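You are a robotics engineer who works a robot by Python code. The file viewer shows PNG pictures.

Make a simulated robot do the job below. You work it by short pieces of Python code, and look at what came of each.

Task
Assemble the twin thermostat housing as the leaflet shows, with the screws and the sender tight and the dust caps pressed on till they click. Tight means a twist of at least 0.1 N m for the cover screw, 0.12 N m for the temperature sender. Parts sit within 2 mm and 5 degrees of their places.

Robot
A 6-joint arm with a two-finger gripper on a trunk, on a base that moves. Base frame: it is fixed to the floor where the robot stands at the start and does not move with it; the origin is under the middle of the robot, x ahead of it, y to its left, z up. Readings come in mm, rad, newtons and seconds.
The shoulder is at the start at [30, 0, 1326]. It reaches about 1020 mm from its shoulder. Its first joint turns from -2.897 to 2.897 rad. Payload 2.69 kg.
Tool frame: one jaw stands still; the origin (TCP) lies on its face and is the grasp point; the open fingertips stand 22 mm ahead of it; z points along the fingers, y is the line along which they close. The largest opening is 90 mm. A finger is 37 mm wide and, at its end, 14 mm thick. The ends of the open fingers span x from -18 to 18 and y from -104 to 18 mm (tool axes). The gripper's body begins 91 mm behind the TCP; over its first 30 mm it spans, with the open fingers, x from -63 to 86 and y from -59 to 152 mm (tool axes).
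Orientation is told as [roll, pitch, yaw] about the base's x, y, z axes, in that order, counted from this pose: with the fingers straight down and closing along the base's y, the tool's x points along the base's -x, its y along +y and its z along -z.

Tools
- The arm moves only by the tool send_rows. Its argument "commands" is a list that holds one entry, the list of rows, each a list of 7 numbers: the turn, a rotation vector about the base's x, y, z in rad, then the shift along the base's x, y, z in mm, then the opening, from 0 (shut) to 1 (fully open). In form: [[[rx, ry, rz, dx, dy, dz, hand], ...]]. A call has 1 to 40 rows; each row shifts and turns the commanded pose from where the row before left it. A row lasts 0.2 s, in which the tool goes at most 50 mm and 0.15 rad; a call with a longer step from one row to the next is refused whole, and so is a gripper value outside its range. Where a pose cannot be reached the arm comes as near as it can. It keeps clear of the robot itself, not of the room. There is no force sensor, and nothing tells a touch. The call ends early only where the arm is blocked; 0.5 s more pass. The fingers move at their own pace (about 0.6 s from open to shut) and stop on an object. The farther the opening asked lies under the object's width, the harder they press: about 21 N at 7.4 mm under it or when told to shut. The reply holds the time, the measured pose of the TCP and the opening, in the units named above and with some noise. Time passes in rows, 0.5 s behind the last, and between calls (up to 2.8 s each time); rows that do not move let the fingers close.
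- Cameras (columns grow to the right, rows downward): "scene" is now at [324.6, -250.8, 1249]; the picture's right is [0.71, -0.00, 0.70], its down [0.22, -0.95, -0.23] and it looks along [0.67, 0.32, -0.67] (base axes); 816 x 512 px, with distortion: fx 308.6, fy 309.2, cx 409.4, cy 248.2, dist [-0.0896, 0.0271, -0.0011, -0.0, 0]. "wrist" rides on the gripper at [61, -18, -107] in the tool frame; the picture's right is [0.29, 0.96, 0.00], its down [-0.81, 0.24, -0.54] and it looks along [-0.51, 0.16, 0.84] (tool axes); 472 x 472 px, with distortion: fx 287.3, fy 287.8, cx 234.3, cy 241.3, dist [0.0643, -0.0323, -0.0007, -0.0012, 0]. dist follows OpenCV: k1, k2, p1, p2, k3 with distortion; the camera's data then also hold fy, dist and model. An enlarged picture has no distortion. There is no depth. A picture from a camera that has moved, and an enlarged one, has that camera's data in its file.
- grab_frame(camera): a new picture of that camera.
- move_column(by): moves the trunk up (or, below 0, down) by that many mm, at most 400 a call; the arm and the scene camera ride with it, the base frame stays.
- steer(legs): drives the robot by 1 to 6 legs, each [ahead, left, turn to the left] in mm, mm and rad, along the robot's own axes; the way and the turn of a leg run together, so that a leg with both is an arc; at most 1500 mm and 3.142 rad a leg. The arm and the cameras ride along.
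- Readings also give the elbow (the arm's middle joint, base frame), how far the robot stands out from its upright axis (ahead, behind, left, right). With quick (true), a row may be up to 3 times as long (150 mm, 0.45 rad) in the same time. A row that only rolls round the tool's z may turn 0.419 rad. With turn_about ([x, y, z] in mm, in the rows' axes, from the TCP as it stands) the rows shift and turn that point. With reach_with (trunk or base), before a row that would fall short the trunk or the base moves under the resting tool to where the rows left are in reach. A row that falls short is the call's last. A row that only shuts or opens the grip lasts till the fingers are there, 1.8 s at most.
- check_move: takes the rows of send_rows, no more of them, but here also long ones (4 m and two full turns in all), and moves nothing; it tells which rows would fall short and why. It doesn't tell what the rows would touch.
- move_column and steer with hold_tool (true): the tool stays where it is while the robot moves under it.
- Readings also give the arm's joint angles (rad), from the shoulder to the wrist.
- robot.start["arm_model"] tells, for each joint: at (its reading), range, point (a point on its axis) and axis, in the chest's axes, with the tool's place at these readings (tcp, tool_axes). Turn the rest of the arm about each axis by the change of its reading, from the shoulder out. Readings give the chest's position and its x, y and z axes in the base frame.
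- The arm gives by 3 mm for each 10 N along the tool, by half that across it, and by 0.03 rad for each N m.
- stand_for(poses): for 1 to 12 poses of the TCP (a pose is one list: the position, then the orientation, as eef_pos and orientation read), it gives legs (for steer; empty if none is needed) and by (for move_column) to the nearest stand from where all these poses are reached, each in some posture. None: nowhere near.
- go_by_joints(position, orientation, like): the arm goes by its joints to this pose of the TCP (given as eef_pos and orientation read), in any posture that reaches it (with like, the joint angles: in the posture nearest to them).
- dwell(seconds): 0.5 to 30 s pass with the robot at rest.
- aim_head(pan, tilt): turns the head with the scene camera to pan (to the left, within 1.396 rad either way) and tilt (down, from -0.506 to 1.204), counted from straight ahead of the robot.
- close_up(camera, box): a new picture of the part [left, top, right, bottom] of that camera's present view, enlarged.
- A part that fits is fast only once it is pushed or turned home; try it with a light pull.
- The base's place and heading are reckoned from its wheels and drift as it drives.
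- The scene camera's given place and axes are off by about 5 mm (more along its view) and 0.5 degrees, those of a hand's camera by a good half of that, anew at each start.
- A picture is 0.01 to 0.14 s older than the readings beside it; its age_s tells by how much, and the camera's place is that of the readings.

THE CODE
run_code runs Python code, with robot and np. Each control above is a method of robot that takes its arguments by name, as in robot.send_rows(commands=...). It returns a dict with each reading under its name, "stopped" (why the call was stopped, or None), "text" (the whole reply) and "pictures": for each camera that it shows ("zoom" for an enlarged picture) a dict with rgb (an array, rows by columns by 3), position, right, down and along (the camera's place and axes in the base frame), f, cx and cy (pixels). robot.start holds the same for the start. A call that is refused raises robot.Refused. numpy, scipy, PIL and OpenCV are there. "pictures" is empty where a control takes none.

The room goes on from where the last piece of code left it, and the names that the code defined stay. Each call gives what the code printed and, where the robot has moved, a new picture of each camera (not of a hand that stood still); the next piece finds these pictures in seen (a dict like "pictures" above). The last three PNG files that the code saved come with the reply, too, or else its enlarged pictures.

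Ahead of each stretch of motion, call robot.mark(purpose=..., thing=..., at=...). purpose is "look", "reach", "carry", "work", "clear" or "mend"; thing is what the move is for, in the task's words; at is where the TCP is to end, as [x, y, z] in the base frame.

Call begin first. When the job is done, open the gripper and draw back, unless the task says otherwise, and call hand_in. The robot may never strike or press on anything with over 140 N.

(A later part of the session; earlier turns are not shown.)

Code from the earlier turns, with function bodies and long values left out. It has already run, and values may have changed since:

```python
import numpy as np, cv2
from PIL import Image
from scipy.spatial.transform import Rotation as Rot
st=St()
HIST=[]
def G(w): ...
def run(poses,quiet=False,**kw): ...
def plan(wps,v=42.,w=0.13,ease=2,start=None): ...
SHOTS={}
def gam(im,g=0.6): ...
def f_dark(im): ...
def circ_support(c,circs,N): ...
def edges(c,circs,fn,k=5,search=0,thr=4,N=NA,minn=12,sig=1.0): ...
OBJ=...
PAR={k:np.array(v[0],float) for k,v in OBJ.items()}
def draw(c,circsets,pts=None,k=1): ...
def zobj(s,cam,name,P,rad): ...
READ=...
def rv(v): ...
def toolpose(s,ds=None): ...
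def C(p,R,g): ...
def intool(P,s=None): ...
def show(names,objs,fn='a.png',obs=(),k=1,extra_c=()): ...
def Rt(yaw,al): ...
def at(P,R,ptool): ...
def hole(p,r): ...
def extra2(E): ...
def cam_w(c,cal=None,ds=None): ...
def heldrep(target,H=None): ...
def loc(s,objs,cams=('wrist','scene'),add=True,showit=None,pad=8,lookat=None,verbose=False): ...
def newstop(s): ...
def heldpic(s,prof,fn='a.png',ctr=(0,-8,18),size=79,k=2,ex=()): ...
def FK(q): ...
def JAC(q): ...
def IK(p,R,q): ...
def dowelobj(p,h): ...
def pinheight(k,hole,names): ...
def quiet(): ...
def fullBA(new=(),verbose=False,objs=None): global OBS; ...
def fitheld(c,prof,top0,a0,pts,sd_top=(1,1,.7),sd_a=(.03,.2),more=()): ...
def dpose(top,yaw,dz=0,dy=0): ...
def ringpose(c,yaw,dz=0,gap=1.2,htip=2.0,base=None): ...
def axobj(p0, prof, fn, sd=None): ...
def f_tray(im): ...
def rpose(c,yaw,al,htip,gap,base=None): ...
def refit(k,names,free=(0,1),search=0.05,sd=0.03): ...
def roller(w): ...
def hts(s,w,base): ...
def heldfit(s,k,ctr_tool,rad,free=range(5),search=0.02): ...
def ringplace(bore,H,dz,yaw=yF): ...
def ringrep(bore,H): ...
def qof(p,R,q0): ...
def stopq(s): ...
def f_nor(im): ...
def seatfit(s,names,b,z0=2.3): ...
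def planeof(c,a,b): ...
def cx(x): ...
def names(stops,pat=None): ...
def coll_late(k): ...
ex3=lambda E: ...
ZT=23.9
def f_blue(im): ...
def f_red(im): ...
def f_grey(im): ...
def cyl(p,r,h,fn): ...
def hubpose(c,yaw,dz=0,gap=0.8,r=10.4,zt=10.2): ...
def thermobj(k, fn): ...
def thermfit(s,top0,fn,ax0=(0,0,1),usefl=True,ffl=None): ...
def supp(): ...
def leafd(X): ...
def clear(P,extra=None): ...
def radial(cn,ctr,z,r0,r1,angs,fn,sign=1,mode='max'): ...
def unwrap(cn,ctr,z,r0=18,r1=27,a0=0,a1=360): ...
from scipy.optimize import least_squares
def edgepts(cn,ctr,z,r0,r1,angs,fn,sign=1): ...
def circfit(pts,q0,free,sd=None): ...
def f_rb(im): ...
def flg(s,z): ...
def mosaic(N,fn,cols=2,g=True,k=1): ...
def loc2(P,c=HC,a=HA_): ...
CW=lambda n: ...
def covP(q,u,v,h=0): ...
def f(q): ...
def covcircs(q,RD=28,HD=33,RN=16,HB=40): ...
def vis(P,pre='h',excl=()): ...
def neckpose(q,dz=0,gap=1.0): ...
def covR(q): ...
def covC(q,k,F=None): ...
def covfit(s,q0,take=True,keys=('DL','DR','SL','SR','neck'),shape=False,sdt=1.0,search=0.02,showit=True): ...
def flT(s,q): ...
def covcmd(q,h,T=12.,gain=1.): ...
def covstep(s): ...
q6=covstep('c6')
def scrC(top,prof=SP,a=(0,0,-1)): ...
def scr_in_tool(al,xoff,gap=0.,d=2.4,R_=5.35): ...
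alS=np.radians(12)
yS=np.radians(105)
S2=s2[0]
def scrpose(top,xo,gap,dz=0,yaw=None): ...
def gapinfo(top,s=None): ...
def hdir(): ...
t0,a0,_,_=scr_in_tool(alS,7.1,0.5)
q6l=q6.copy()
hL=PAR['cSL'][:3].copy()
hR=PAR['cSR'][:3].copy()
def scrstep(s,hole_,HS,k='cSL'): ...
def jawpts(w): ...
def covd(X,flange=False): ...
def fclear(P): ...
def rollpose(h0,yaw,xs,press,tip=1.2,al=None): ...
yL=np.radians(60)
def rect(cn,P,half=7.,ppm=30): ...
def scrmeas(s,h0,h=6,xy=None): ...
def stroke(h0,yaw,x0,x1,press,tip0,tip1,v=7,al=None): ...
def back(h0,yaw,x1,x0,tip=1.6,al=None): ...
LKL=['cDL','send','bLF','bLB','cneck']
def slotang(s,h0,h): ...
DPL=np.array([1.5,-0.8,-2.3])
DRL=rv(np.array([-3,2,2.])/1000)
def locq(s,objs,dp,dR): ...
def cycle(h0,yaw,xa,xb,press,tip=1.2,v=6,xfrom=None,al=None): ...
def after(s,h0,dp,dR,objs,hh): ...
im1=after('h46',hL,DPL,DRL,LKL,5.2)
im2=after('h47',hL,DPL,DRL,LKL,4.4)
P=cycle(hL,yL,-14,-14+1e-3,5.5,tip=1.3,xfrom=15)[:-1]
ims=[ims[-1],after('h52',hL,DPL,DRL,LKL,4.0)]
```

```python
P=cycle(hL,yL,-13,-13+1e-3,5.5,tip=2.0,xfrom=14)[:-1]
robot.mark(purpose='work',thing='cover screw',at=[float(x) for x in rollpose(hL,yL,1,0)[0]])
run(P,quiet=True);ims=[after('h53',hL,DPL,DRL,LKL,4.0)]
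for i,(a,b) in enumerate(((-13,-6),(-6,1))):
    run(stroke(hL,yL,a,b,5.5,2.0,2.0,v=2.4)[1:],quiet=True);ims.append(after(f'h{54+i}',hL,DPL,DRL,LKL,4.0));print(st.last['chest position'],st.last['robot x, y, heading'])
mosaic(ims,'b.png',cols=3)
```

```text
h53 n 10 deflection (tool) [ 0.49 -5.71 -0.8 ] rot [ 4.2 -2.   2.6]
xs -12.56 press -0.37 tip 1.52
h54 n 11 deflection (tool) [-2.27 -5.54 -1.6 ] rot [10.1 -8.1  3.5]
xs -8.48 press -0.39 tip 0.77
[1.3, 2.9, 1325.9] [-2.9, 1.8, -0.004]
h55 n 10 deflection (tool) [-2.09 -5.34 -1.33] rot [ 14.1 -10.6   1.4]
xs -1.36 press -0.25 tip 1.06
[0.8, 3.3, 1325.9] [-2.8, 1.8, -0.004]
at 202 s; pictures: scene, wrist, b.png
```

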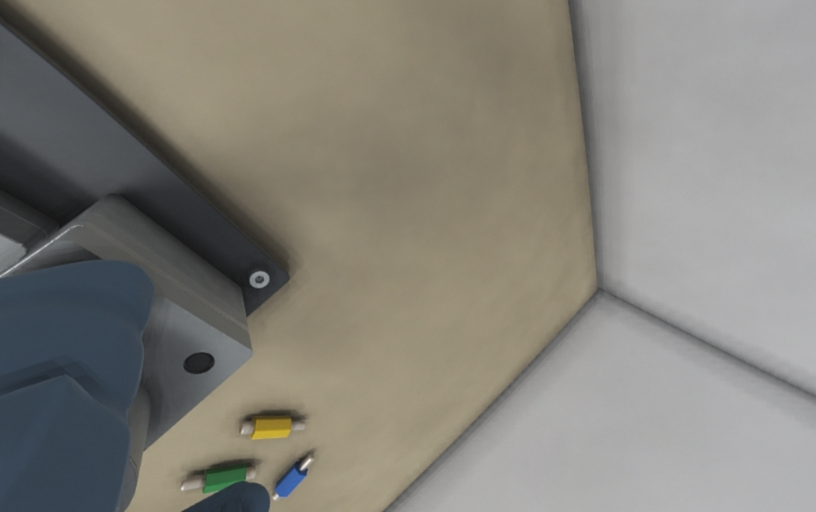

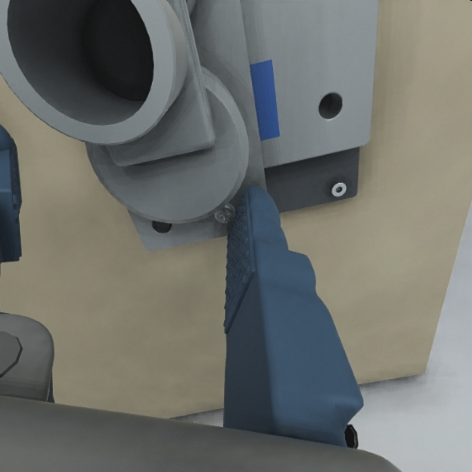

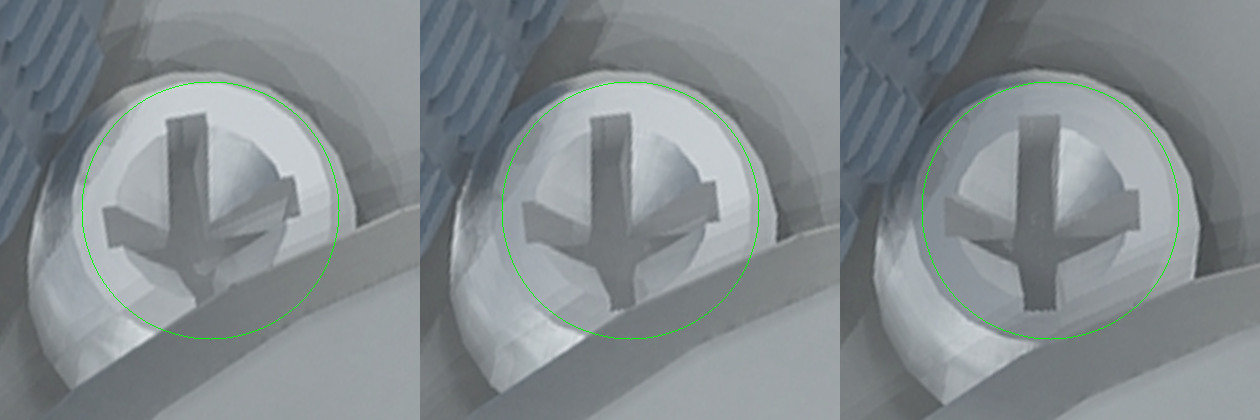

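```python
def hist_of(s):
    cp=SHOTS[s+'_wrist']['cp']
    for h in reversed(HIST):
        if np.allclose(h[0],cp) and np.allclose(h[3]['eef_pos'],READ[s][0]): return h
def sway(s,ref):
    h=hist_of(s)[3];r=hist_of(ref)[3];p,R=toolpose(s)
    A=np.array(h['chest axes']).T;A0=np.array(r['chest axes']).T;c=np.array(h['chest position']);c0=np.array(r['chest position'])
    Q=A@np.linalg.inv(A0);return (c+Q@(p-c0))-p,Rot.from_matrix(Q).as_rotvec()
for s in ['h38','h40','h39']+[f'h{i}' for i in range(41,56)]:
    p,R=toolpose(s);h=hist_of(s);sw,sr=sway(s,'h38');tot=(h[0]-DPL-p)@R
    rot=Rot.from_matrix(DRL.T@h[1]@R.T).as_rotvec()@R*1000
    print(s,'xs %5.1f'%(-((p+R@[0,0,ZT]-hL)@R[:,0])),'total',tot,'sway',-sw@R,'arm',tot+sw@R,'rot arm',(rot+sr@R*1000).round(1),h[3]['chest position'],np.array(h[3]['chest axes'])[2,:2],h[3]['chest axes'][0][1])
print(robot.start['text'][:1500])
```

```text
h38 xs -13.9 total [ 0.23  0.3  -1.11] sway [0. 0. 0.] arm [ 0.23  0.3  -1.11] rot arm [ 0.7  0.  -1.1] [4.5, 3.0, 1324.9] [0. 0.] 0.0
h40 xs -13.8 total [-0.3  -0.71  1.13] sway [0.05 0.88 0.63] arm [-0.35 -1.59  0.5 ] rot arm [-4.8  2.5  1.4] [5.2, 2.5, 1325.2] [0. 0.] -0.0001
h39 xs  13.3 total [-0.43 -1.86 -0.81] sway [-0.5  -0.28  0.22] arm [ 0.07 -1.57 -1.04] rot arm [ 0.5 -1.   0.2] [3.8, 2.7, 1324.8] [0. 0.] 0.0
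h41 xs  -7.0 total [ 0.08 -1.63  0.35] sway [0.33 0.35 0.59] arm [-0.25 -1.98 -0.24] rot arm [3.4 1.6 3. ] [4.9, 3.0, 1325.2] [0. 0.] 0.0001
h42 xs  -1.3 total [-1.19 -3.11 -0.23] sway [-0.42 -1.76  1.42] arm [-0.78 -1.35 -1.65] rot arm [ 9.2 -1.2 -2.3] [2.6, 3.3, 1325.8] [0. 0.] 0.0004
h43 xs   7.4 total [-0.8  -4.4  -0.89] sway [ 0.63 -2.29  1.95] arm [-1.43 -2.11 -2.84] rot arm [17.5 -2.5 -0.8] [2.4, 4.6, 1326.1] [0. 0.] 0.0003
h44 xs  13.4 total [-1.25 -5.79 -1.53] sway [ 0.63 -2.37  1.79] arm [-1.88 -3.42 -3.32] rot arm [ 16.4 -10.1  -5.9] [2.2, 4.9, 1326.0] [0. 0.] 0.0001
h45 xs  13.3 total [-1.54 -3.67 -1.68] sway [ 0.65 -1.74  1.91] arm [-2.2  -1.93 -3.6 ] rot arm [ 8.7 -6.2  0.1] [2.9, 4.4, 1326.1] [0. 0.] 0.0001
h46 xs  13.3 total [-1.62 -3.44 -1.38] sway [-0.25 -3.29  2.16] arm [-1.36 -0.15 -3.54] rot arm [10.6 -4.3 -4.9] [1.2, 4.5, 1326.7] [0. 0.] 0.0001
h47 xs  13.0 total [-1.83 -3.51 -0.45] sway [-0.35 -2.77  2.21] arm [-1.48 -0.74 -2.66] rot arm [ 7.7 -5.9 -2.9] [1.7, 4.1, 1326.8] [0. 0.] 0.0
h48 xs -13.9 total [ 0.18 -5.81 -1.63] sway [ 0.07 -4.05  2.18] arm [ 0.11 -1.75 -3.8 ] rot arm [ 6.7 -3.5  3. ] [1.0, 4.7, 1326.7] [0. 0.] 0.0009
h49 xs  -9.2 total [-2.   -5.53 -1.71] sway [-0.88 -3.05  1.18] arm [-1.12 -2.48 -2.88] rot arm [13.4 -7.8  2.9] [0.9, 3.9, 1325.5] [0. 0.] 0.0
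h50 xs  -1.5 total [-1.38 -5.42 -1.84] sway [-0.72 -3.45  1.17] arm [-0.65 -1.96 -3.01] rot arm [15.3 -6.8  0.4] [0.6, 4.2, 1325.5] [0. 0.] 0.0002
h51 xs   6.4 total [-0.49 -5.36 -1.86] sway [-0.75 -3.36  1.24] arm [ 0.26 -2.01 -3.1 ] rot arm [16.  -4.8 -4.5] [0.6, 4.2, 1325.5] [0. 0.] 0.0001
h52 xs  13.3 total [-2.49 -5.28 -2.4 ] sway [-1.06 -3.3   1.38] arm [-1.42 -1.97 -3.78] rot arm [16.2 -8.2 -7.2] [0.5, 3.8, 1325.5] [0. 0.] 0.0001
h53 xs -12.6 total [ 0.49 -5.71 -0.8 ] sway [ 1.71 -2.26 -0.34] arm [-1.22 -3.45 -0.46] rot arm [ 5.4 -2.1  1.9] [3.3, 5.4, 1324.3] [0. 0.] 0.0007
h54 xs  -8.5 total [-2.27 -5.54 -1.6 ] sway [-1.31 -2.26  2.01] arm [-0.96 -3.28 -3.61] rot arm [11.7 -9.2  3.4] [1.3, 2.9, 1325.9] [0. 0.] 0.0
h55 xs  -1.4 total [-2.09 -5.34 -1.33] sway [-1.14 -2.95  2.09] arm [-0.95 -2.39 -3.43] rot arm [ 16.3 -11.7   1.1] [0.8, 3.3, 1325.9] [0. 0.] 0.0003
time: 0.0
eef_pos: [267.0, -394.2, 1143.6]
orientation: [-0.001, 0.003, 0.0]
width: 89.9
joint angles: [1.03, 0.461, 0.0, 2.091, 0.0, 0.588, -1.03]
elbow: [143.0, -185.1, 1671.1]
trunk travel left (down, up): [-395.0, 145.0]
robot x, y, heading: [-2.8, 1.8, -0.004]
stands out: [354.0, 270.0, 270.0, 501.0]
chest position: [1.6, -3.9, 1326.5]
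chest axes: [[1.0, 0.0, -0.0016], [0.0, 1.0, 0.0021], [0.0016, -0.0021, 1.0]]
head pan, tilt: [-0.782, -0.325]
at 202 s; pictures: none, as the robot has not moved
```

```python
st.dp=DPL.copy();st.dR=DRL.copy()
P0_=[C(*rollpose(hL,yL,-1,-3,2.5),1.)]
robot.mark(purpose='clear',thing='cover screw',at=[float(x) for x in rollpose(hL,yL,4,-8,45)[0]])
W=[C(*rollpose(hL,yL,2,-6,16),G(85)),C(*rollpose(hL,np.radians(66),8,-16,48),G(45))]
st.dp=np.array([-1.2,-1.0,-2.2]);st.dR=rv(np.array([-1,-2.5,4.])/1000)
p,R=scrpose(S2,-7.5,2.0,dz=22)
W+=[([500,440,1042],Rt(np.radians(76),0.08),G(17)),([474,280,1040],Rt(np.radians(86),0.12),G(17)),([476,-250,1008],Rt(np.radians(103),0.19),G(17)),([514,-418,964],R,G(17)),C(p,R,G(17))]
P=P0_+plan(W,start=P0_[0]);cl=clear(P);fc=fclear(P[:10]);print(len(P),cl,fc)
TK3=['sdt','red','yel','hole1','hole2','hole3']
if min(cl)>15 and min(min(x) for x in fc)>4:
    run(P[:3],quiet=True) if False else None
    robot.mark(purpose='reach',thing='cover screw',at=[float(x) for x in P[-1][0]])
    run(P)
    o=loc('t27',TK3);zobj('t27','wrist','sc2',S2,9);show(['t27_wrist_sc2','t27_scene_hole3'],['sc2','hole3'],obs=o)
    gapinfo(S2)
```

```text
28 [169, 173, 185, 190, 186, 162, 140, 112, 84, 67, 65, 64, 63, 61, 60, 58, 57, 55, 53, 51, 49, 54, 63, 88, 111, 133, 140, 141] [(9.3, 10.0, 18), (12.6, 12.5, 28), (22.2, 7.1, 55), (45.0, 30.6, 81), (69.9, 44.2, 93), (74.5, 44.1, 92), (80.0, 46.4, 91), (84.6, 64.0, 96), (97.1, 78.4, 110), (119.2, 97.2, 128)]
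t 209.1 cmd [ 520.24 -433.12  937.38] [0.207, 0.002, 1.837] meas [518.5, -432.6, 937.7] [0.206, 0.002, 1.832] err [-1.74  0.52  0.32] w 17.3 chest [5.2, -3.5, 1326.1] J [0.663, 1.229, 0.0, 1.176, -0.218, 0.869, -2.342]
good pts 992 in 12 poor [('wrist_hole1', 'hole1', 47, 0.8), ('wrist_hole1', 'hole2', 39, 1.0), ('wrist_hole2', 'hole1', 47, 0.8), ('wrist_hole2', 'hole2', 39, 1.2), ('scene_hole3', 'hole3', 90, 1.8)] DS [ 2.61  0.48 -1.34 -0.02 -0.08 -0.51]
true [ 520.08 -432.34  938.47] [0.2065, 0.0006, 1.8299] cmd-true [ 0.16 -0.77 -1.08] [-1.2   0.53  6.72]
x -7.4 gap 3.27 hand too high by 20.9 tip h 23.13
at 209 s; pictures: scene, wrist, a.png
```

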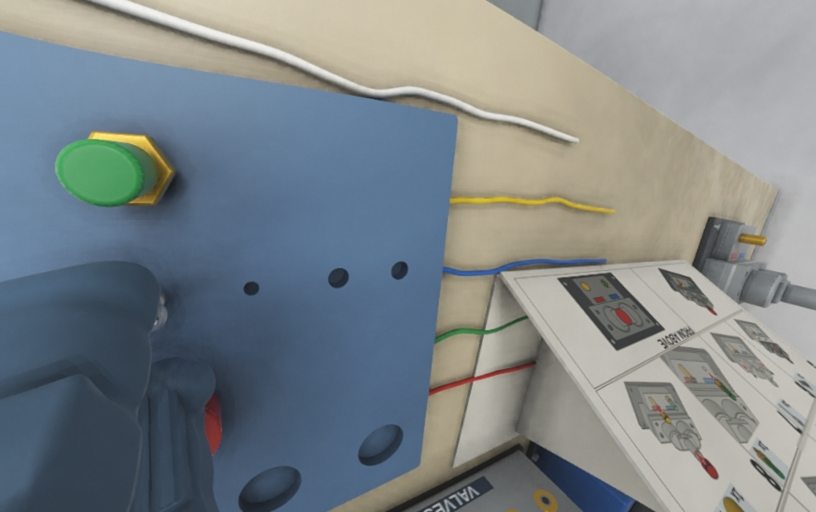

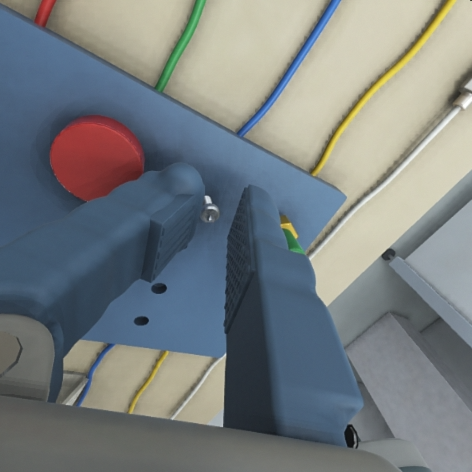

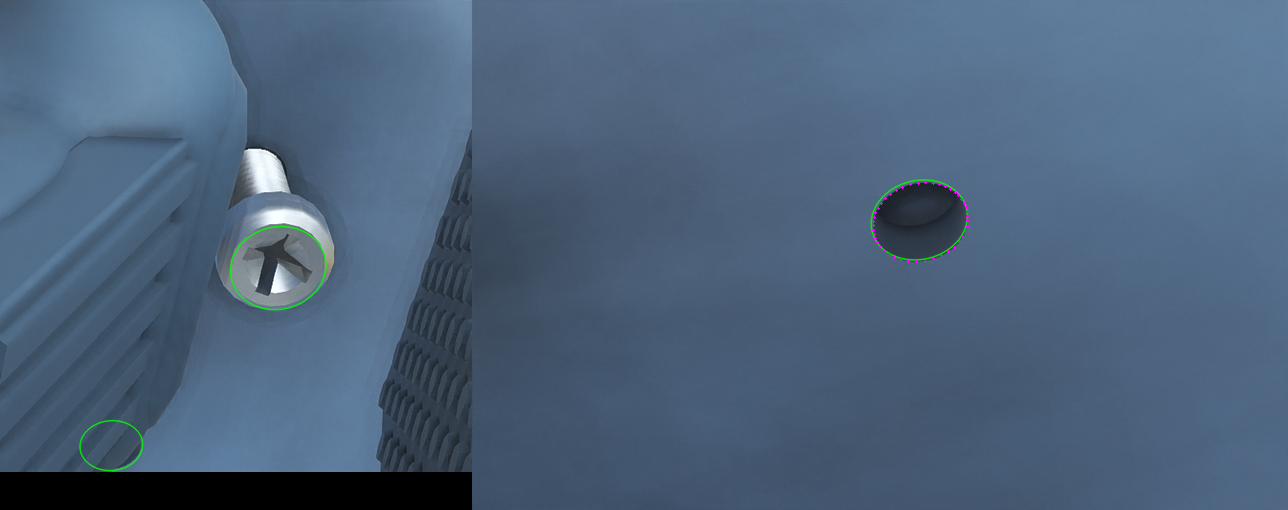

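```python
st.dp=np.array([-0.5,-1.1,-2.0]);st.dR=rv(np.array([-1,-1,5.])/1000)
p,R=scrpose(S2,-7.5,1.8,dz=0.0)
robot.mark(purpose='reach',thing='cover screw',at=[float(x) for x in p])
pc,Rc,g=C(p,R,G(14.5))
run(plan([(np.r_[pc[:2],st.p[2]-7],Rc,G(16)),(pc,Rc,g)],v=8,ease=1))
o=loc('t28',TK3);zobj('t28','wrist','sc2',S2,9);zobj('t28','scene','sc2',S2,9);show(['t28_wrist_sc2','t28_scene_sc2'],['sc2','hole3'],obs=o)
gp,hi=gapinfo(S2)
```

```text
t 210.3 cmd [ 521.14 -433.16  915.58] [0.209, 0.001, 1.838] meas [521.3, -432.2, 916.9] [0.21, -0.002, 1.832] err [0.16 0.96 1.32] w 14.5 chest [5.2, -3.6, 1326.0] J [0.661, 1.278, 0.0, 1.136, -0.218, 0.864, -2.339]
good pts 1166 in 15 poor [('wrist_sdt', 'sdt', 27, 1.0), ('wrist_hole1', 'hole2', 71, 1.2), ('wrist_hole2', 'hole2', 90, 1.2), ('scene_hole1', 'hole1', 90, 1.0), ('scene_hole2', 'hole1', 31, 0.8), ('scene_hole3', 'hole3', 90, 2.0)] DS [ 2.11  0.37 -0.85 -0.24  0.03 -0.47]
true [ 522.21 -431.72  916.82] [0.2093, -0.0014, 1.8282] cmd-true [-1.07 -1.45 -1.23] [-2.42 -1.19  9.38]
x -7.32 gap 1.13 hand too high by -0.76 tip h 1.49
at 210 s; pictures: scene, wrist, a.png
```

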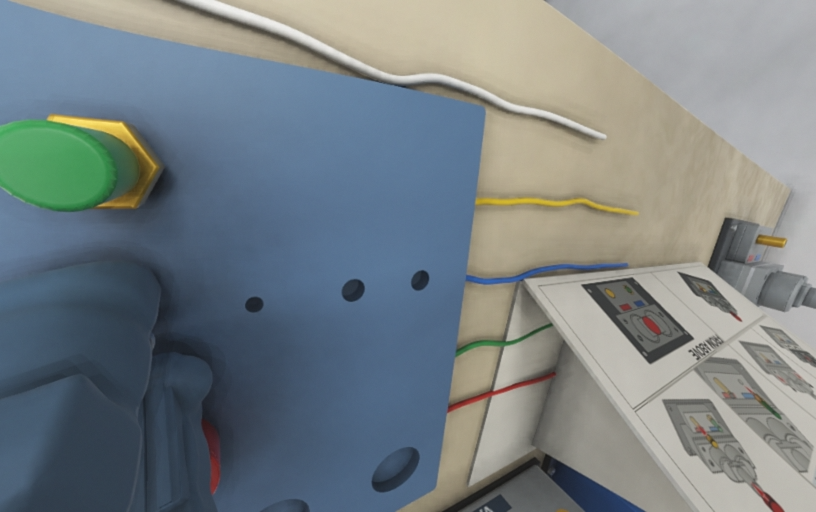

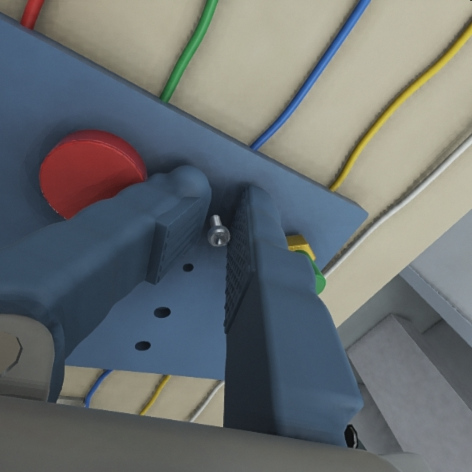

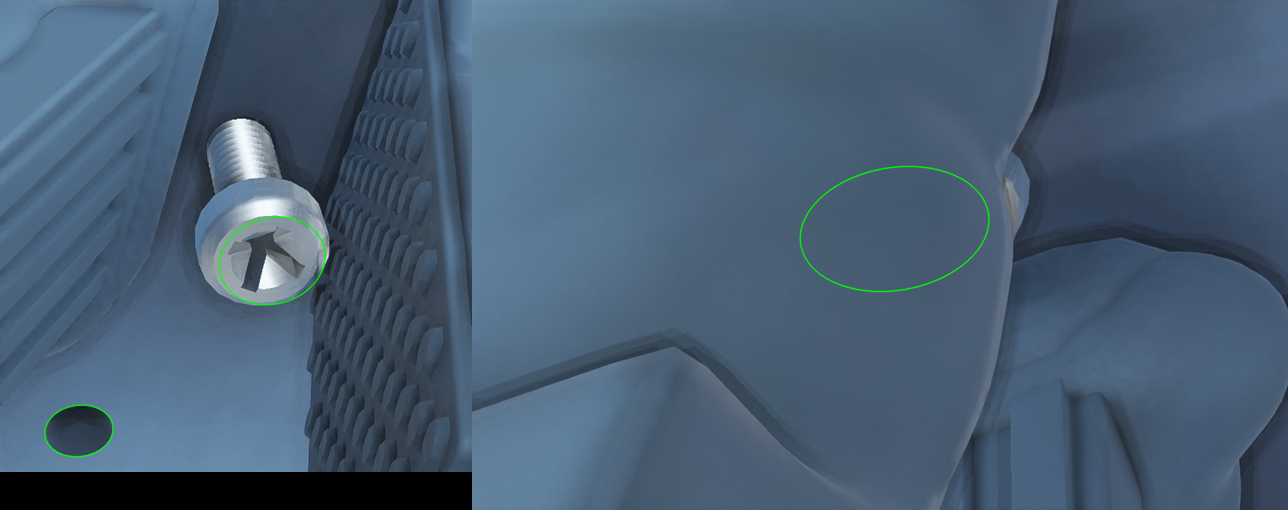

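```python
tgt=st.p+[0,0,0.7]
robot.mark(purpose='reach',thing='cover screw',at=[float(x) for x in tgt])
run([(tgt,st.R,st.g),(tgt,st.R,G(2))])
o=loc('t29',TK3);zobj('t29','wrist','sc2',S2,9);show(['t29_wrist_sc2'],['sc2','hole3'],k=2)
gp,hi=gapinfo(S2)
```

```text
t 211.0 cmd [ 521.14 -433.16  916.28] [0.209, 0.001, 1.838] meas [521.3, -432.5, 917.2] [0.212, -0.002, 1.832] err [0.16 0.66 0.92] w 9.8 chest [5.2, -3.6, 1326.0] J [0.661, 1.278, 0.0, 1.134, -0.218, 0.866, -2.339]
good pts 992 in 13 poor [('wrist_sdt', 'sdt', 25, 1.1), ('wrist_red', 'hole3', 22, 0.8), ('wrist_hole1', 'hole2', 48, 1.1), ('wrist_hole2', 'hole2', 58, 1.2), ('wrist_hole3', 'hole3', 24, 1.1), ('scene_hole1', 'hole1', 90, 1.0), ('scene_hole2', 'hole1', 31, 0.8), ('scene_hole3', 'hole3', 90, 1.8)] DS [ 2.05  0.34 -0.92 -0.14  0.03 -0.44]
true [ 522.27 -432.05  917.13] [0.2097, -0.003, 1.8283] cmd-true [-1.13 -1.11 -0.85] [-3.85 -1.99  9.32]
x -7.65 gap 1.15 hand too high by -0.43 tip h 1.8
at 211 s; pictures: scene, wrist, a.png
```

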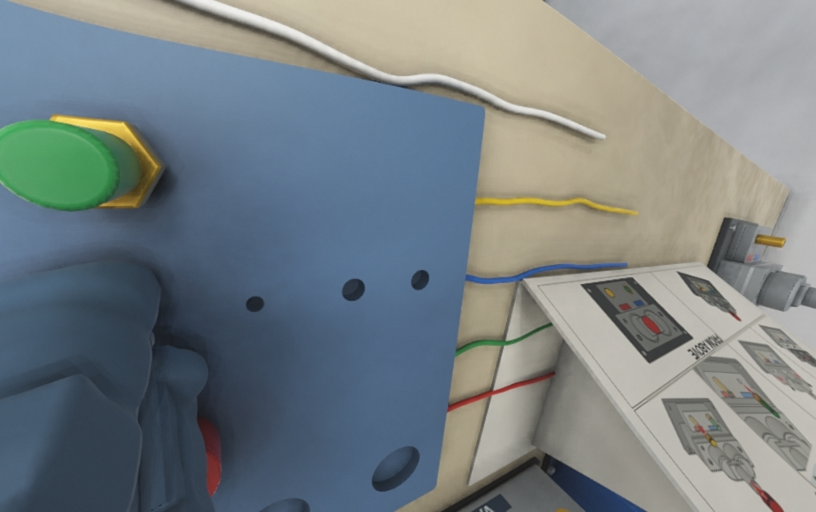

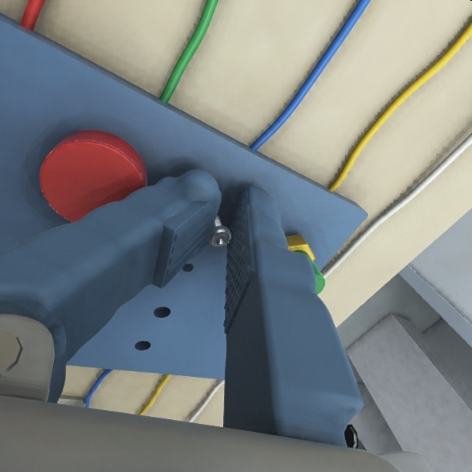

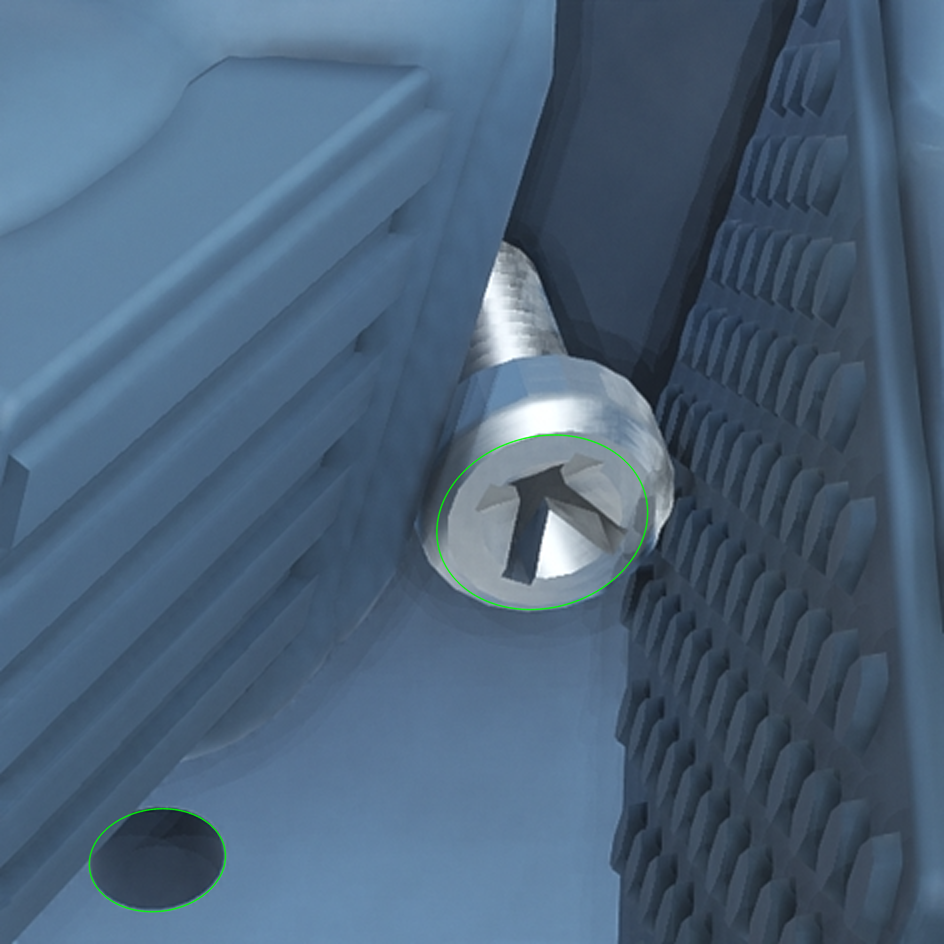

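```python
HS2=dict(top=intool(S2)+[0,0.3,0],ax=a0.copy(),L=24.1);print(HS2)
st.dp=np.array([0.8,-0.3,-2.]);st.dR=rv(np.array([-3,-2,3.])/1000);g=st.g;p0=st.p.copy()
p,R=at(hR+[0,0,7],Rt(yS,alS),HS2['top']+HS2['ax']*HS2['L'])
W=[(p0+[0,0,14],st.R,g),(p0+[-6,14,52],st.R,g),([480,-280,1008],st.R,g),([474,180,1022],R,g),([505,290,1016],R,g),([570,300,1000],R,g),C(p,R,g)]
P=plan(W);cl=clear(P);fc=fclear(P[-7:]);print(len(P),cl,fc,p)
LKR=['cDR','cSR','nip','bRB','bRF','send','cneck']
if min(cl)>12 and min(min(x) for x in fc)>3:
    robot.mark(purpose='carry',thing='cover screw',at=[float(x) for x in P[-1][0]])
    run(P)
    LK3=['cDL','cDR','cSR','send','nip','bLF','bLB','bRB','bRF']
    d=scrstep('h56',hR,HS2,'cSR')
```

```text
{'top': array([-7.65, -5.5 ,  6.75]), 'ax': array([ 0.  , -0.21,  0.98]), 'L': 24.1}
23 [138, 141, 127, 103, 77, 56, 48, 47, 49, 50, 52, 53, 53, 54, 55, 55, 55, 52, 65, 47, 21, 15, 15] [(161.7, 128.3, 145), (127.3, 100.5, 119), (93.0, 75.0, 86), (55.0, 44.5, 62), (19.1, 19.3, 53), (5.7, 3.3, 38), (5.2, 4.5, 29)] [584.62 300.62 980.2 ]
t 216.6 cmd [585.42 300.32 978.2 ] [0.208, 0.003, 1.836] meas [586.2, 298.6, 980.8] [0.21, 0.0, 1.832] err [ 0.78 -1.72  2.6 ] w 9.8 chest [5.2, 1.8, 1324.6] J [-0.478, 1.148, 0.0, 1.22, 0.054, 0.974, -1.389]
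good pts 443 in 5 poor [('wrist_send', 'bLF', 47, 1.4), ('wrist_bLF', 'bLF', 47, 1.4), ('wrist_bRB', 'bRB', 90, 1.2), ('scene_cDL', 'bLB', 21, 2.4), ('scene_cDR', 'cDR', 52, 2.1), ('scene_send', 'send', 90, 0.7), ('scene_bLB', 'bLB', 22, 2.4), ('scene_bRF', 'bRF', 57, 1.5)] DS [-0.39  0.11  0.28 -0.13  0.08 -0.01]
true [585.85 299.47 980.69] [0.2092, -0.0013, 1.8321] cmd-true [-0.43  0.85 -2.49] [-4.29 -2.12  3.45]
part end - target [ 1.23 -1.11  7.5 ] axis [-0.0, 0.001, -1.0]
at 217 s; pictures: scene, wrist, a.png
```

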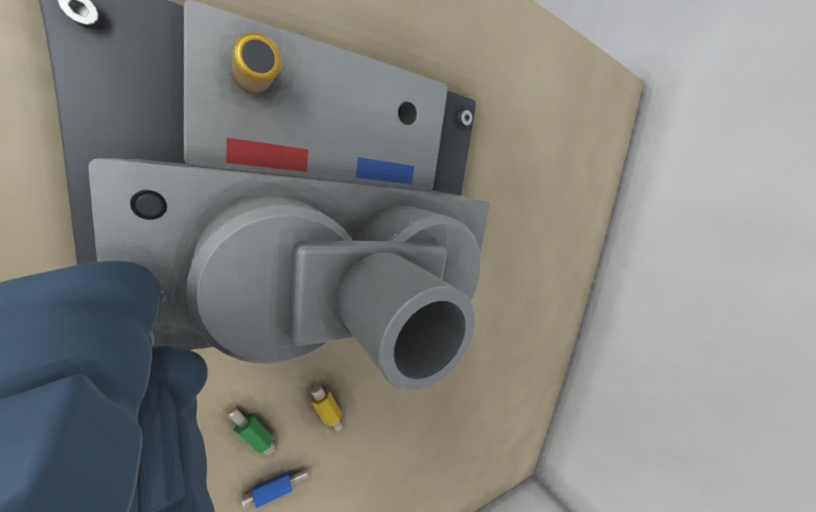

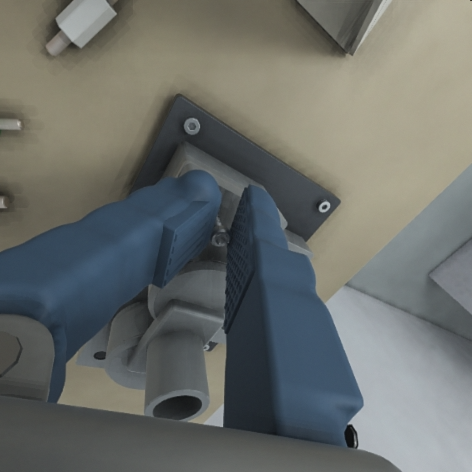

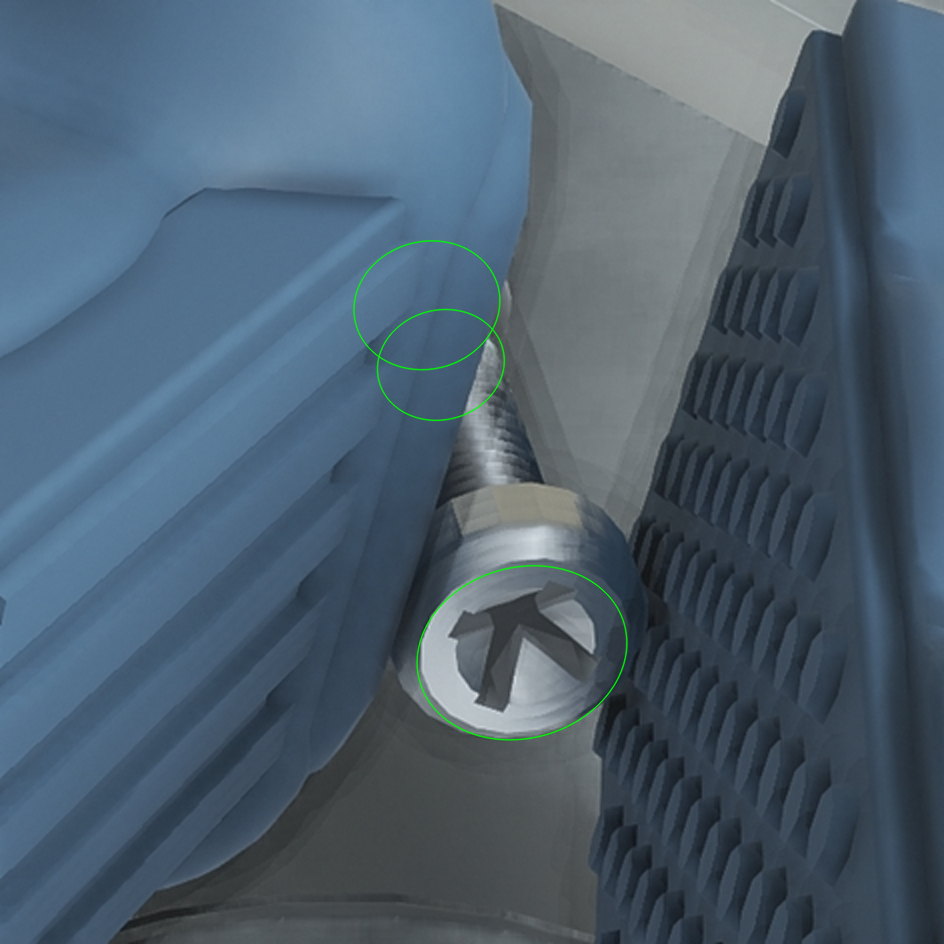

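```python
zobj('h56','scene','cneck',PAR['cneck'][:3],18);zobj('h56','wrist','cneck',PAR['cneck'][:3],18)
mosaic([draw(CW(n),[OBJ[k][1](PAR[k])]) for n,k in(('h56_scene_cDR','cDR'),('h56_scene_cneck','cneck'),('h56_wrist_bRB','bRB'),('h56_wrist_bRF','bRF'),('h56_wrist_cDL','cDL'),('h56_wrist_cneck','cneck'))],'a.png')
qq=q6.copy()
ob=[]
for n,k in(('h56_scene_cDR','DR'),('h56_scene_cneck','neck'),('h56_wrist_cDL','DL'),('h56_wrist_cneck','neck')):
    e=edges(CW(n),covC(q6l,k),f_dark,k=8,minn=12)
    if e is not None: ob.append((n,k,CW(n),*e))
res=lambda x:[circ_support(c,covC(np.r_[x[:2],941.35,x[2],0,0],k),nn)[0]-(pp*nn).sum(1) for n,k,c,pp,nn in ob]
x=least_squares(lambda x:np.concatenate(res(x)),[*q6l[:2],q6l[3]],loss='soft_l1').x;print(x,q6l,[np.median(np.abs(r)).round(1) for r in res(x)],covC(np.r_[x[:2],941.35,x[2],0,0],'SR')[0][:2],hR)
```

```text
[575.98 382.13  -0.44] [576.4  382.1  941.35  -0.36   0.     0.  ] [np.float64(0.3), np.float64(0.5), np.float64(0.7), np.float64(1.8)] (np.float64(586.0050634379336), np.float64(309.0526018952587)) [586.48 309.03 941.35]
at 217 s; pictures: a.png
```

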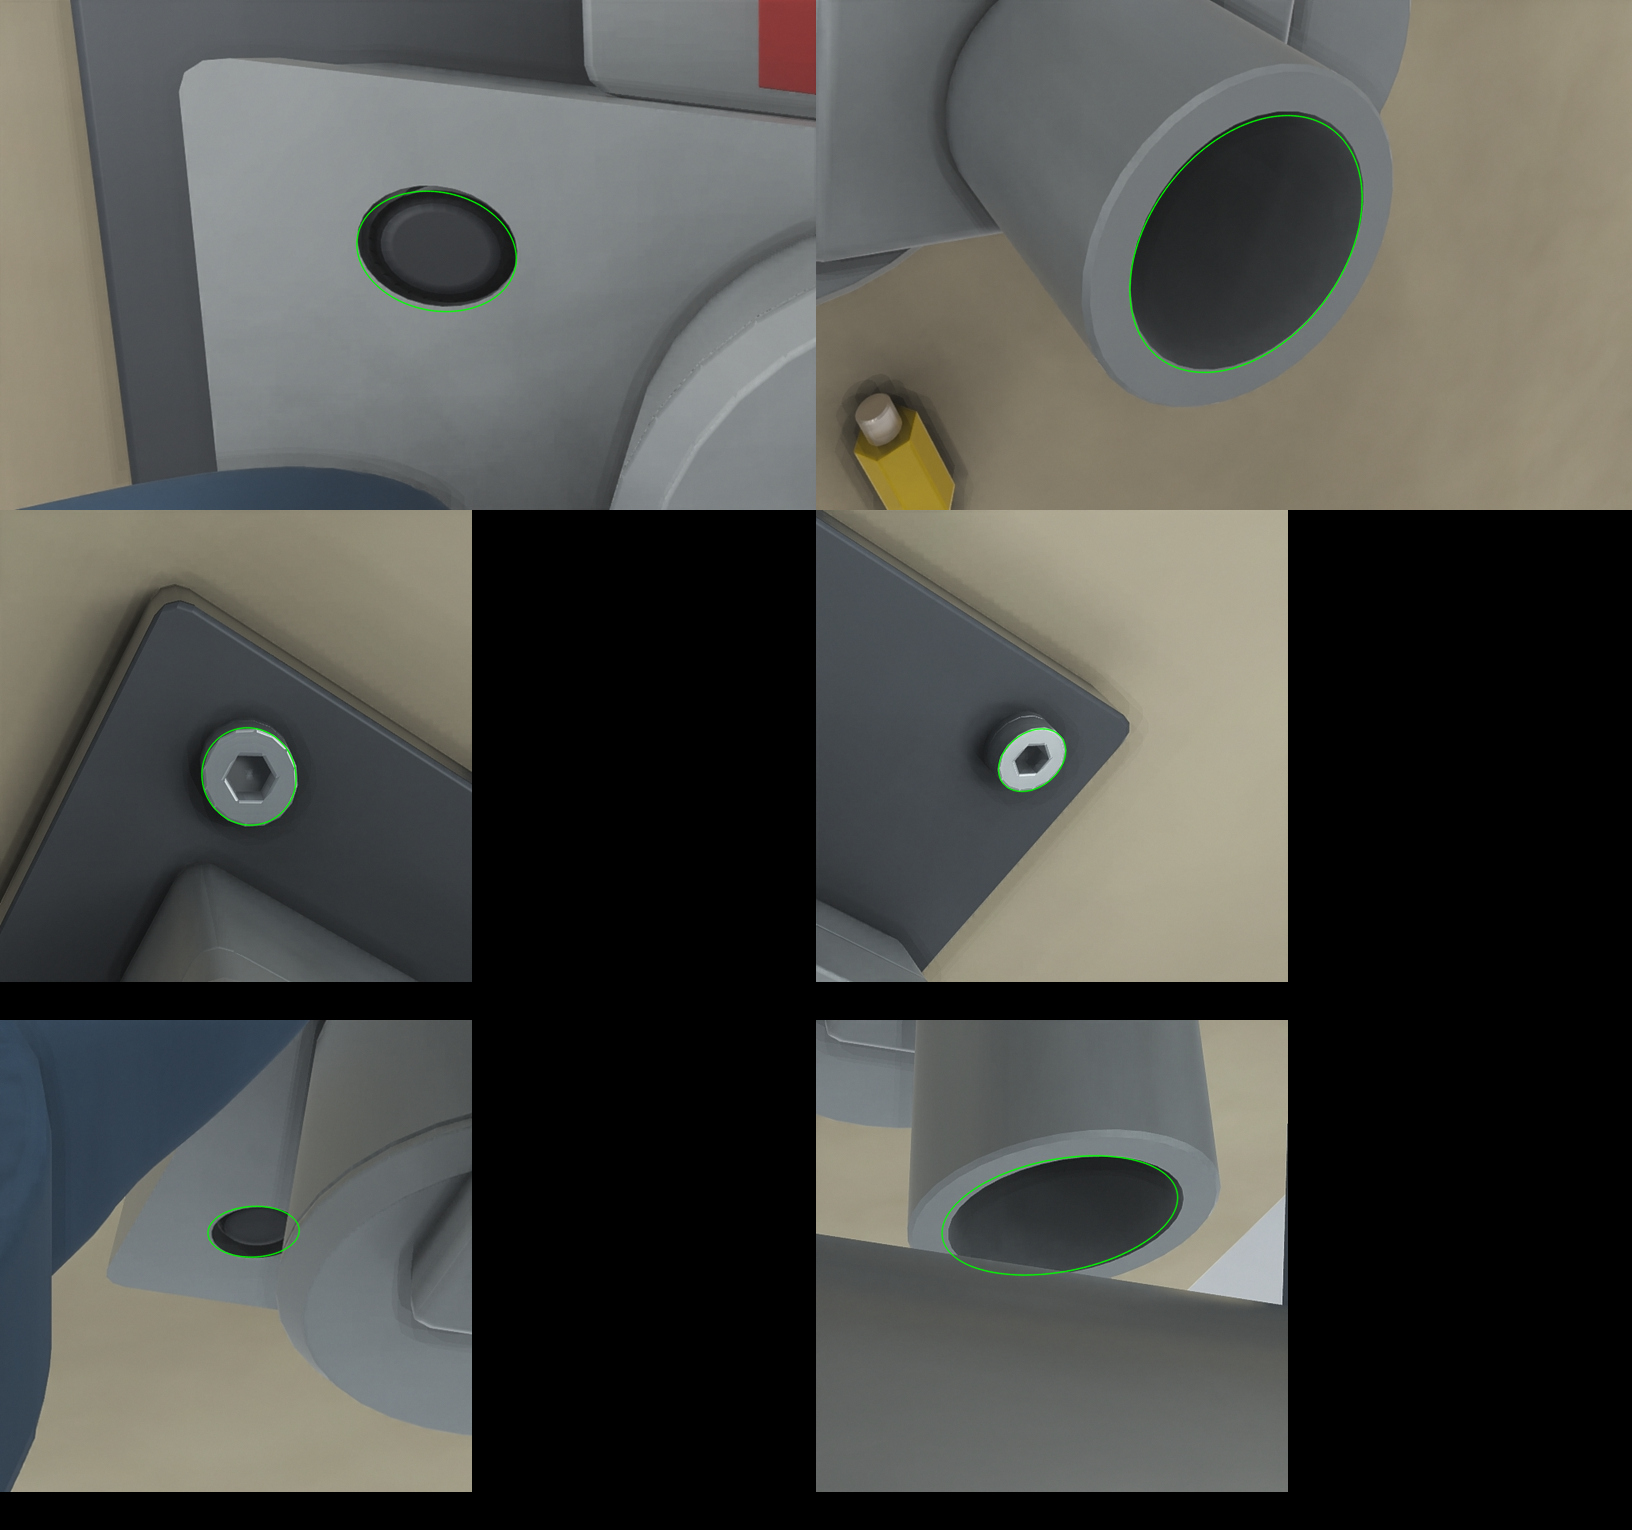

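```python
q7=np.r_[x[:2],941.35,x[2],0,0]
for k in('DL','DR','SL','SR','neck'):
    c=covC(q7,k)[0];OBJ['c'+k]=hole(c[:3],c[3]);PAR['c'+k]=np.array(OBJ['c'+k][0])
hR=np.array([586.25,309.1,941.35]);d=heldrep(hR,HS2)
tgt=st.p+[-d[0]*0.8,-d[1]*0.8,1.4-d[2]]
robot.mark(purpose='carry',thing='cover screw',at=[float(x) for x in tgt])
run(plan([(tgt,st.R,st.g)],v=3,ease=0))
LK3=['cDL','cDR','send','nip','bRB','bRF','cneck']
d=scrstep('h57',hR,HS2,'cSR')
```

```text
part end - target [ 1.47 -1.18  7.5 ] axis [-0.0, 0.001, -1.0]
t 217.5 cmd [584.25 301.26 972.1 ] [0.208, 0.003, 1.836] meas [585.4, 302.1, 972.5] [0.212, 0.0, 1.832] err [1.15 0.84 0.4 ] w 9.8 chest [5.3, 2.0, 1324.5] J [-0.482, 1.161, 0.0, 1.213, 0.056, 0.97, -1.386]
good pts 513 in 7 poor [('wrist_bRB', 'bRB', 90, 1.3), ('wrist_cneck', 'cneck', 45, 1.2), ('scene_bRF', 'bRF', 46, 1.5)] DS [ 0.34  0.64 -0.21 -0.09 -0.1   0.1 ]
true [584.66 301.59 973.82] [0.2114, 0.0004, 1.8321] cmd-true [-0.42 -0.33 -1.72] [-2.13 -3.76  3.5 ]
part end - target [0.23 0.88 0.61] axis [-0.002, -0.001, -1.0]
at 218 s; pictures: scene, wrist, a.png
```

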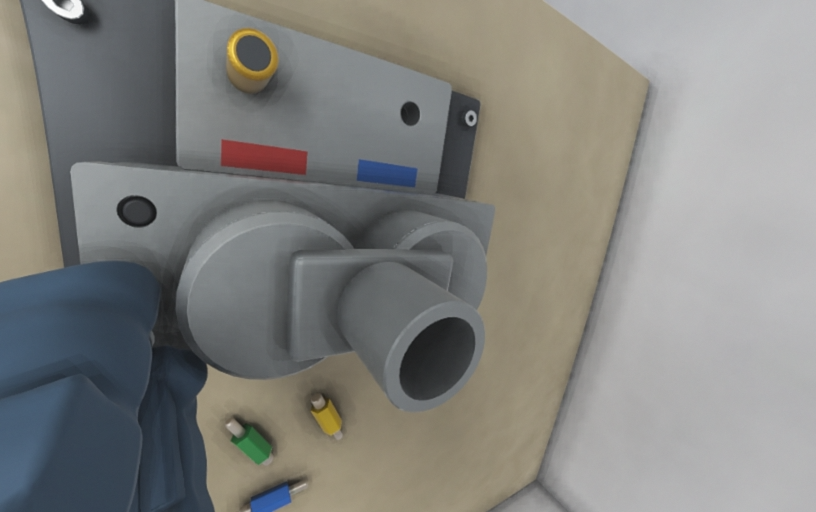

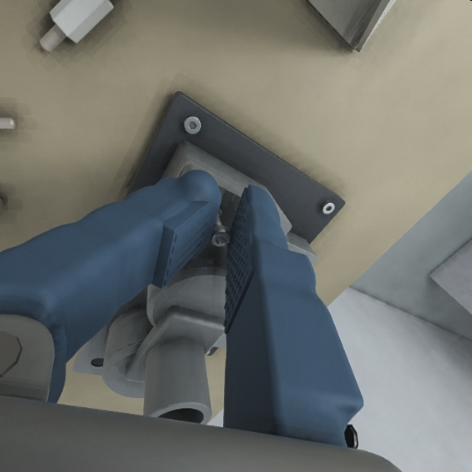

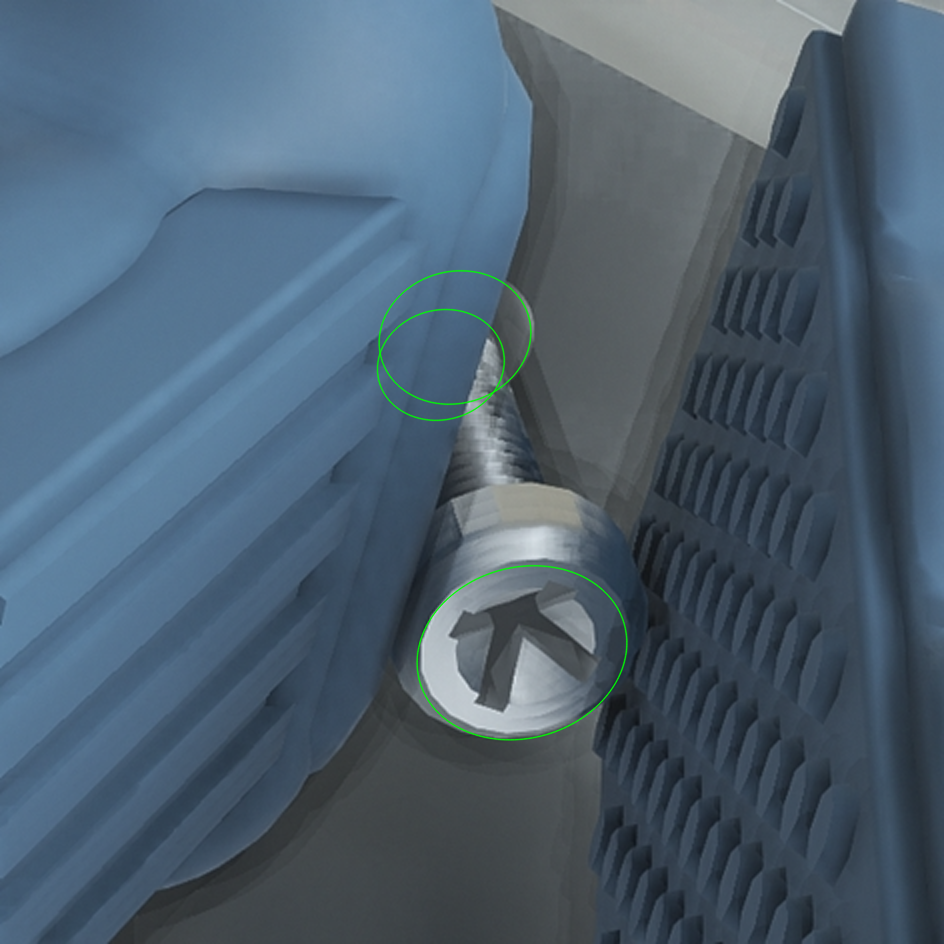

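```python
p0=st.p.copy();tgt=p0+[-0.3,-0.7,-7.0]
robot.mark(purpose='carry',thing='cover screw',at=[float(x) for x in tgt])
run([(p0+[-0.3,-0.7,-0.2],st.R,st.g),(p0+[-0.3,-0.7,-2.2],st.R,st.g),(p0+[-0.3,-0.7,-4.6],st.R,st.g),(tgt,st.R,st.g)])
d=scrstep('h58',hR,HS2,'cSR')
```

```text
t 218.7 cmd [583.95 300.56 965.1 ] [0.208, 0.003, 1.836] meas [585.2, 301.7, 967.0] [0.212, 0.0, 1.832] err [1.25 1.14 1.9 ] w 9.8 chest [5.2, 2.0, 1324.6] J [-0.482, 1.169, 0.0, 1.216, 0.056, 0.96, -1.388]
good pts 342 in 5 poor [('wrist_bRB', 'bRB', 90, 0.7), ('wrist_bRF', 'bRF', 90, 1.5), ('scene_cDR', 'cDR', 89, 0.8), ('scene_bRF', 'bRF', 42, 1.7)] DS [-0.03  0.78 -0.43 -0.31 -0.35  0.14]
true [583.41 300.89 968.02] [0.2106, -0.0001, 1.8326] cmd-true [ 0.53 -0.33 -2.93] [-2.78 -3.14  3.03]
part end - target [-1.01  0.2  -5.18] axis [-0.001, -0.0, -1.0]
at 219 s; pictures: scene, wrist, a.png
```

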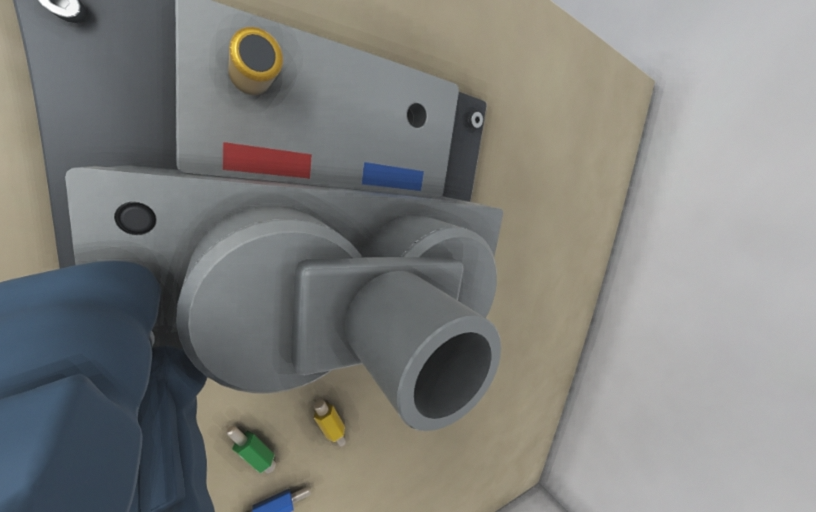

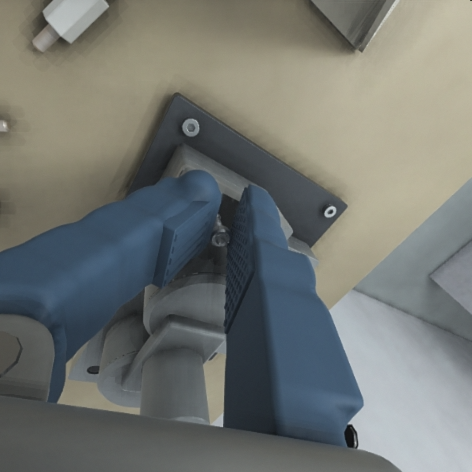

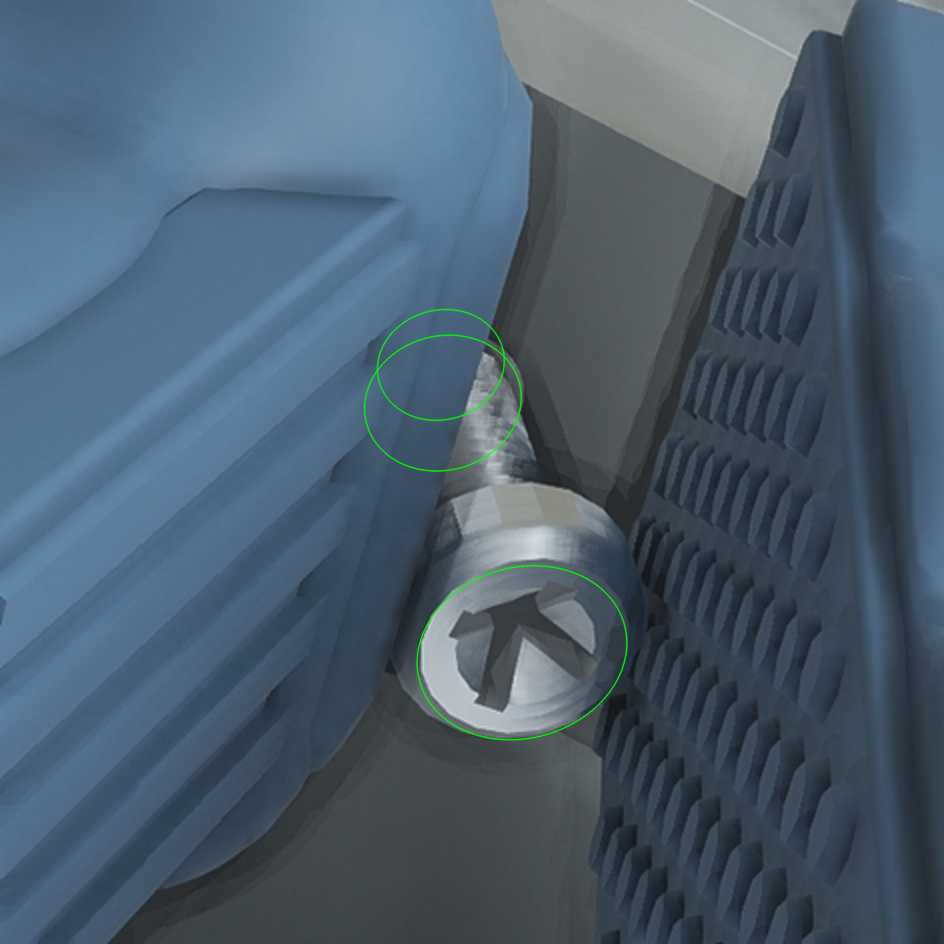

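```python
tgt=st.p+[0,0,-1.0]
robot.mark(purpose='clear',thing='cover screw',at=[float(x) for x in tgt])
run([(tgt,st.R,st.g),(tgt,st.R,G(17))])
o=loc('h59',LK3)
c=zobj('h59','wrist','scr',hR+[0,0,8],8)
Image.fromarray(gam(draw(cam_w(c),[[(*hR[:2],hR[2]+h,4.33)] for h in(4.1,8,12)],k=2))).save('a.png')
```

```text
t 219.4 cmd [583.95 300.56 964.1 ] [0.208, 0.003, 1.836] meas [584.6, 301.8, 967.0] [0.213, -0.001, 1.831] err [0.65 1.24 2.9 ] w 16.7 chest [5.2, 2.0, 1324.5] J [-0.48, 1.173, 0.0, 1.211, 0.056, 0.962, -1.388]
good pts 524 in 7 poor [('wrist_bRB', 'bRB', 90, 1.8), ('scene_bRF', 'bRF', 40, 1.8)] DS [ 0.48  1.11 -0.3  -0.11  0.04  0.02]
true [583.95 300.65 967.3 ] [0.2114, 0.0005, 1.832] cmd-true [-0.   -0.08 -3.21] [-2.04 -3.82  3.61]
at 219 s; pictures: scene, wrist, a.png
```

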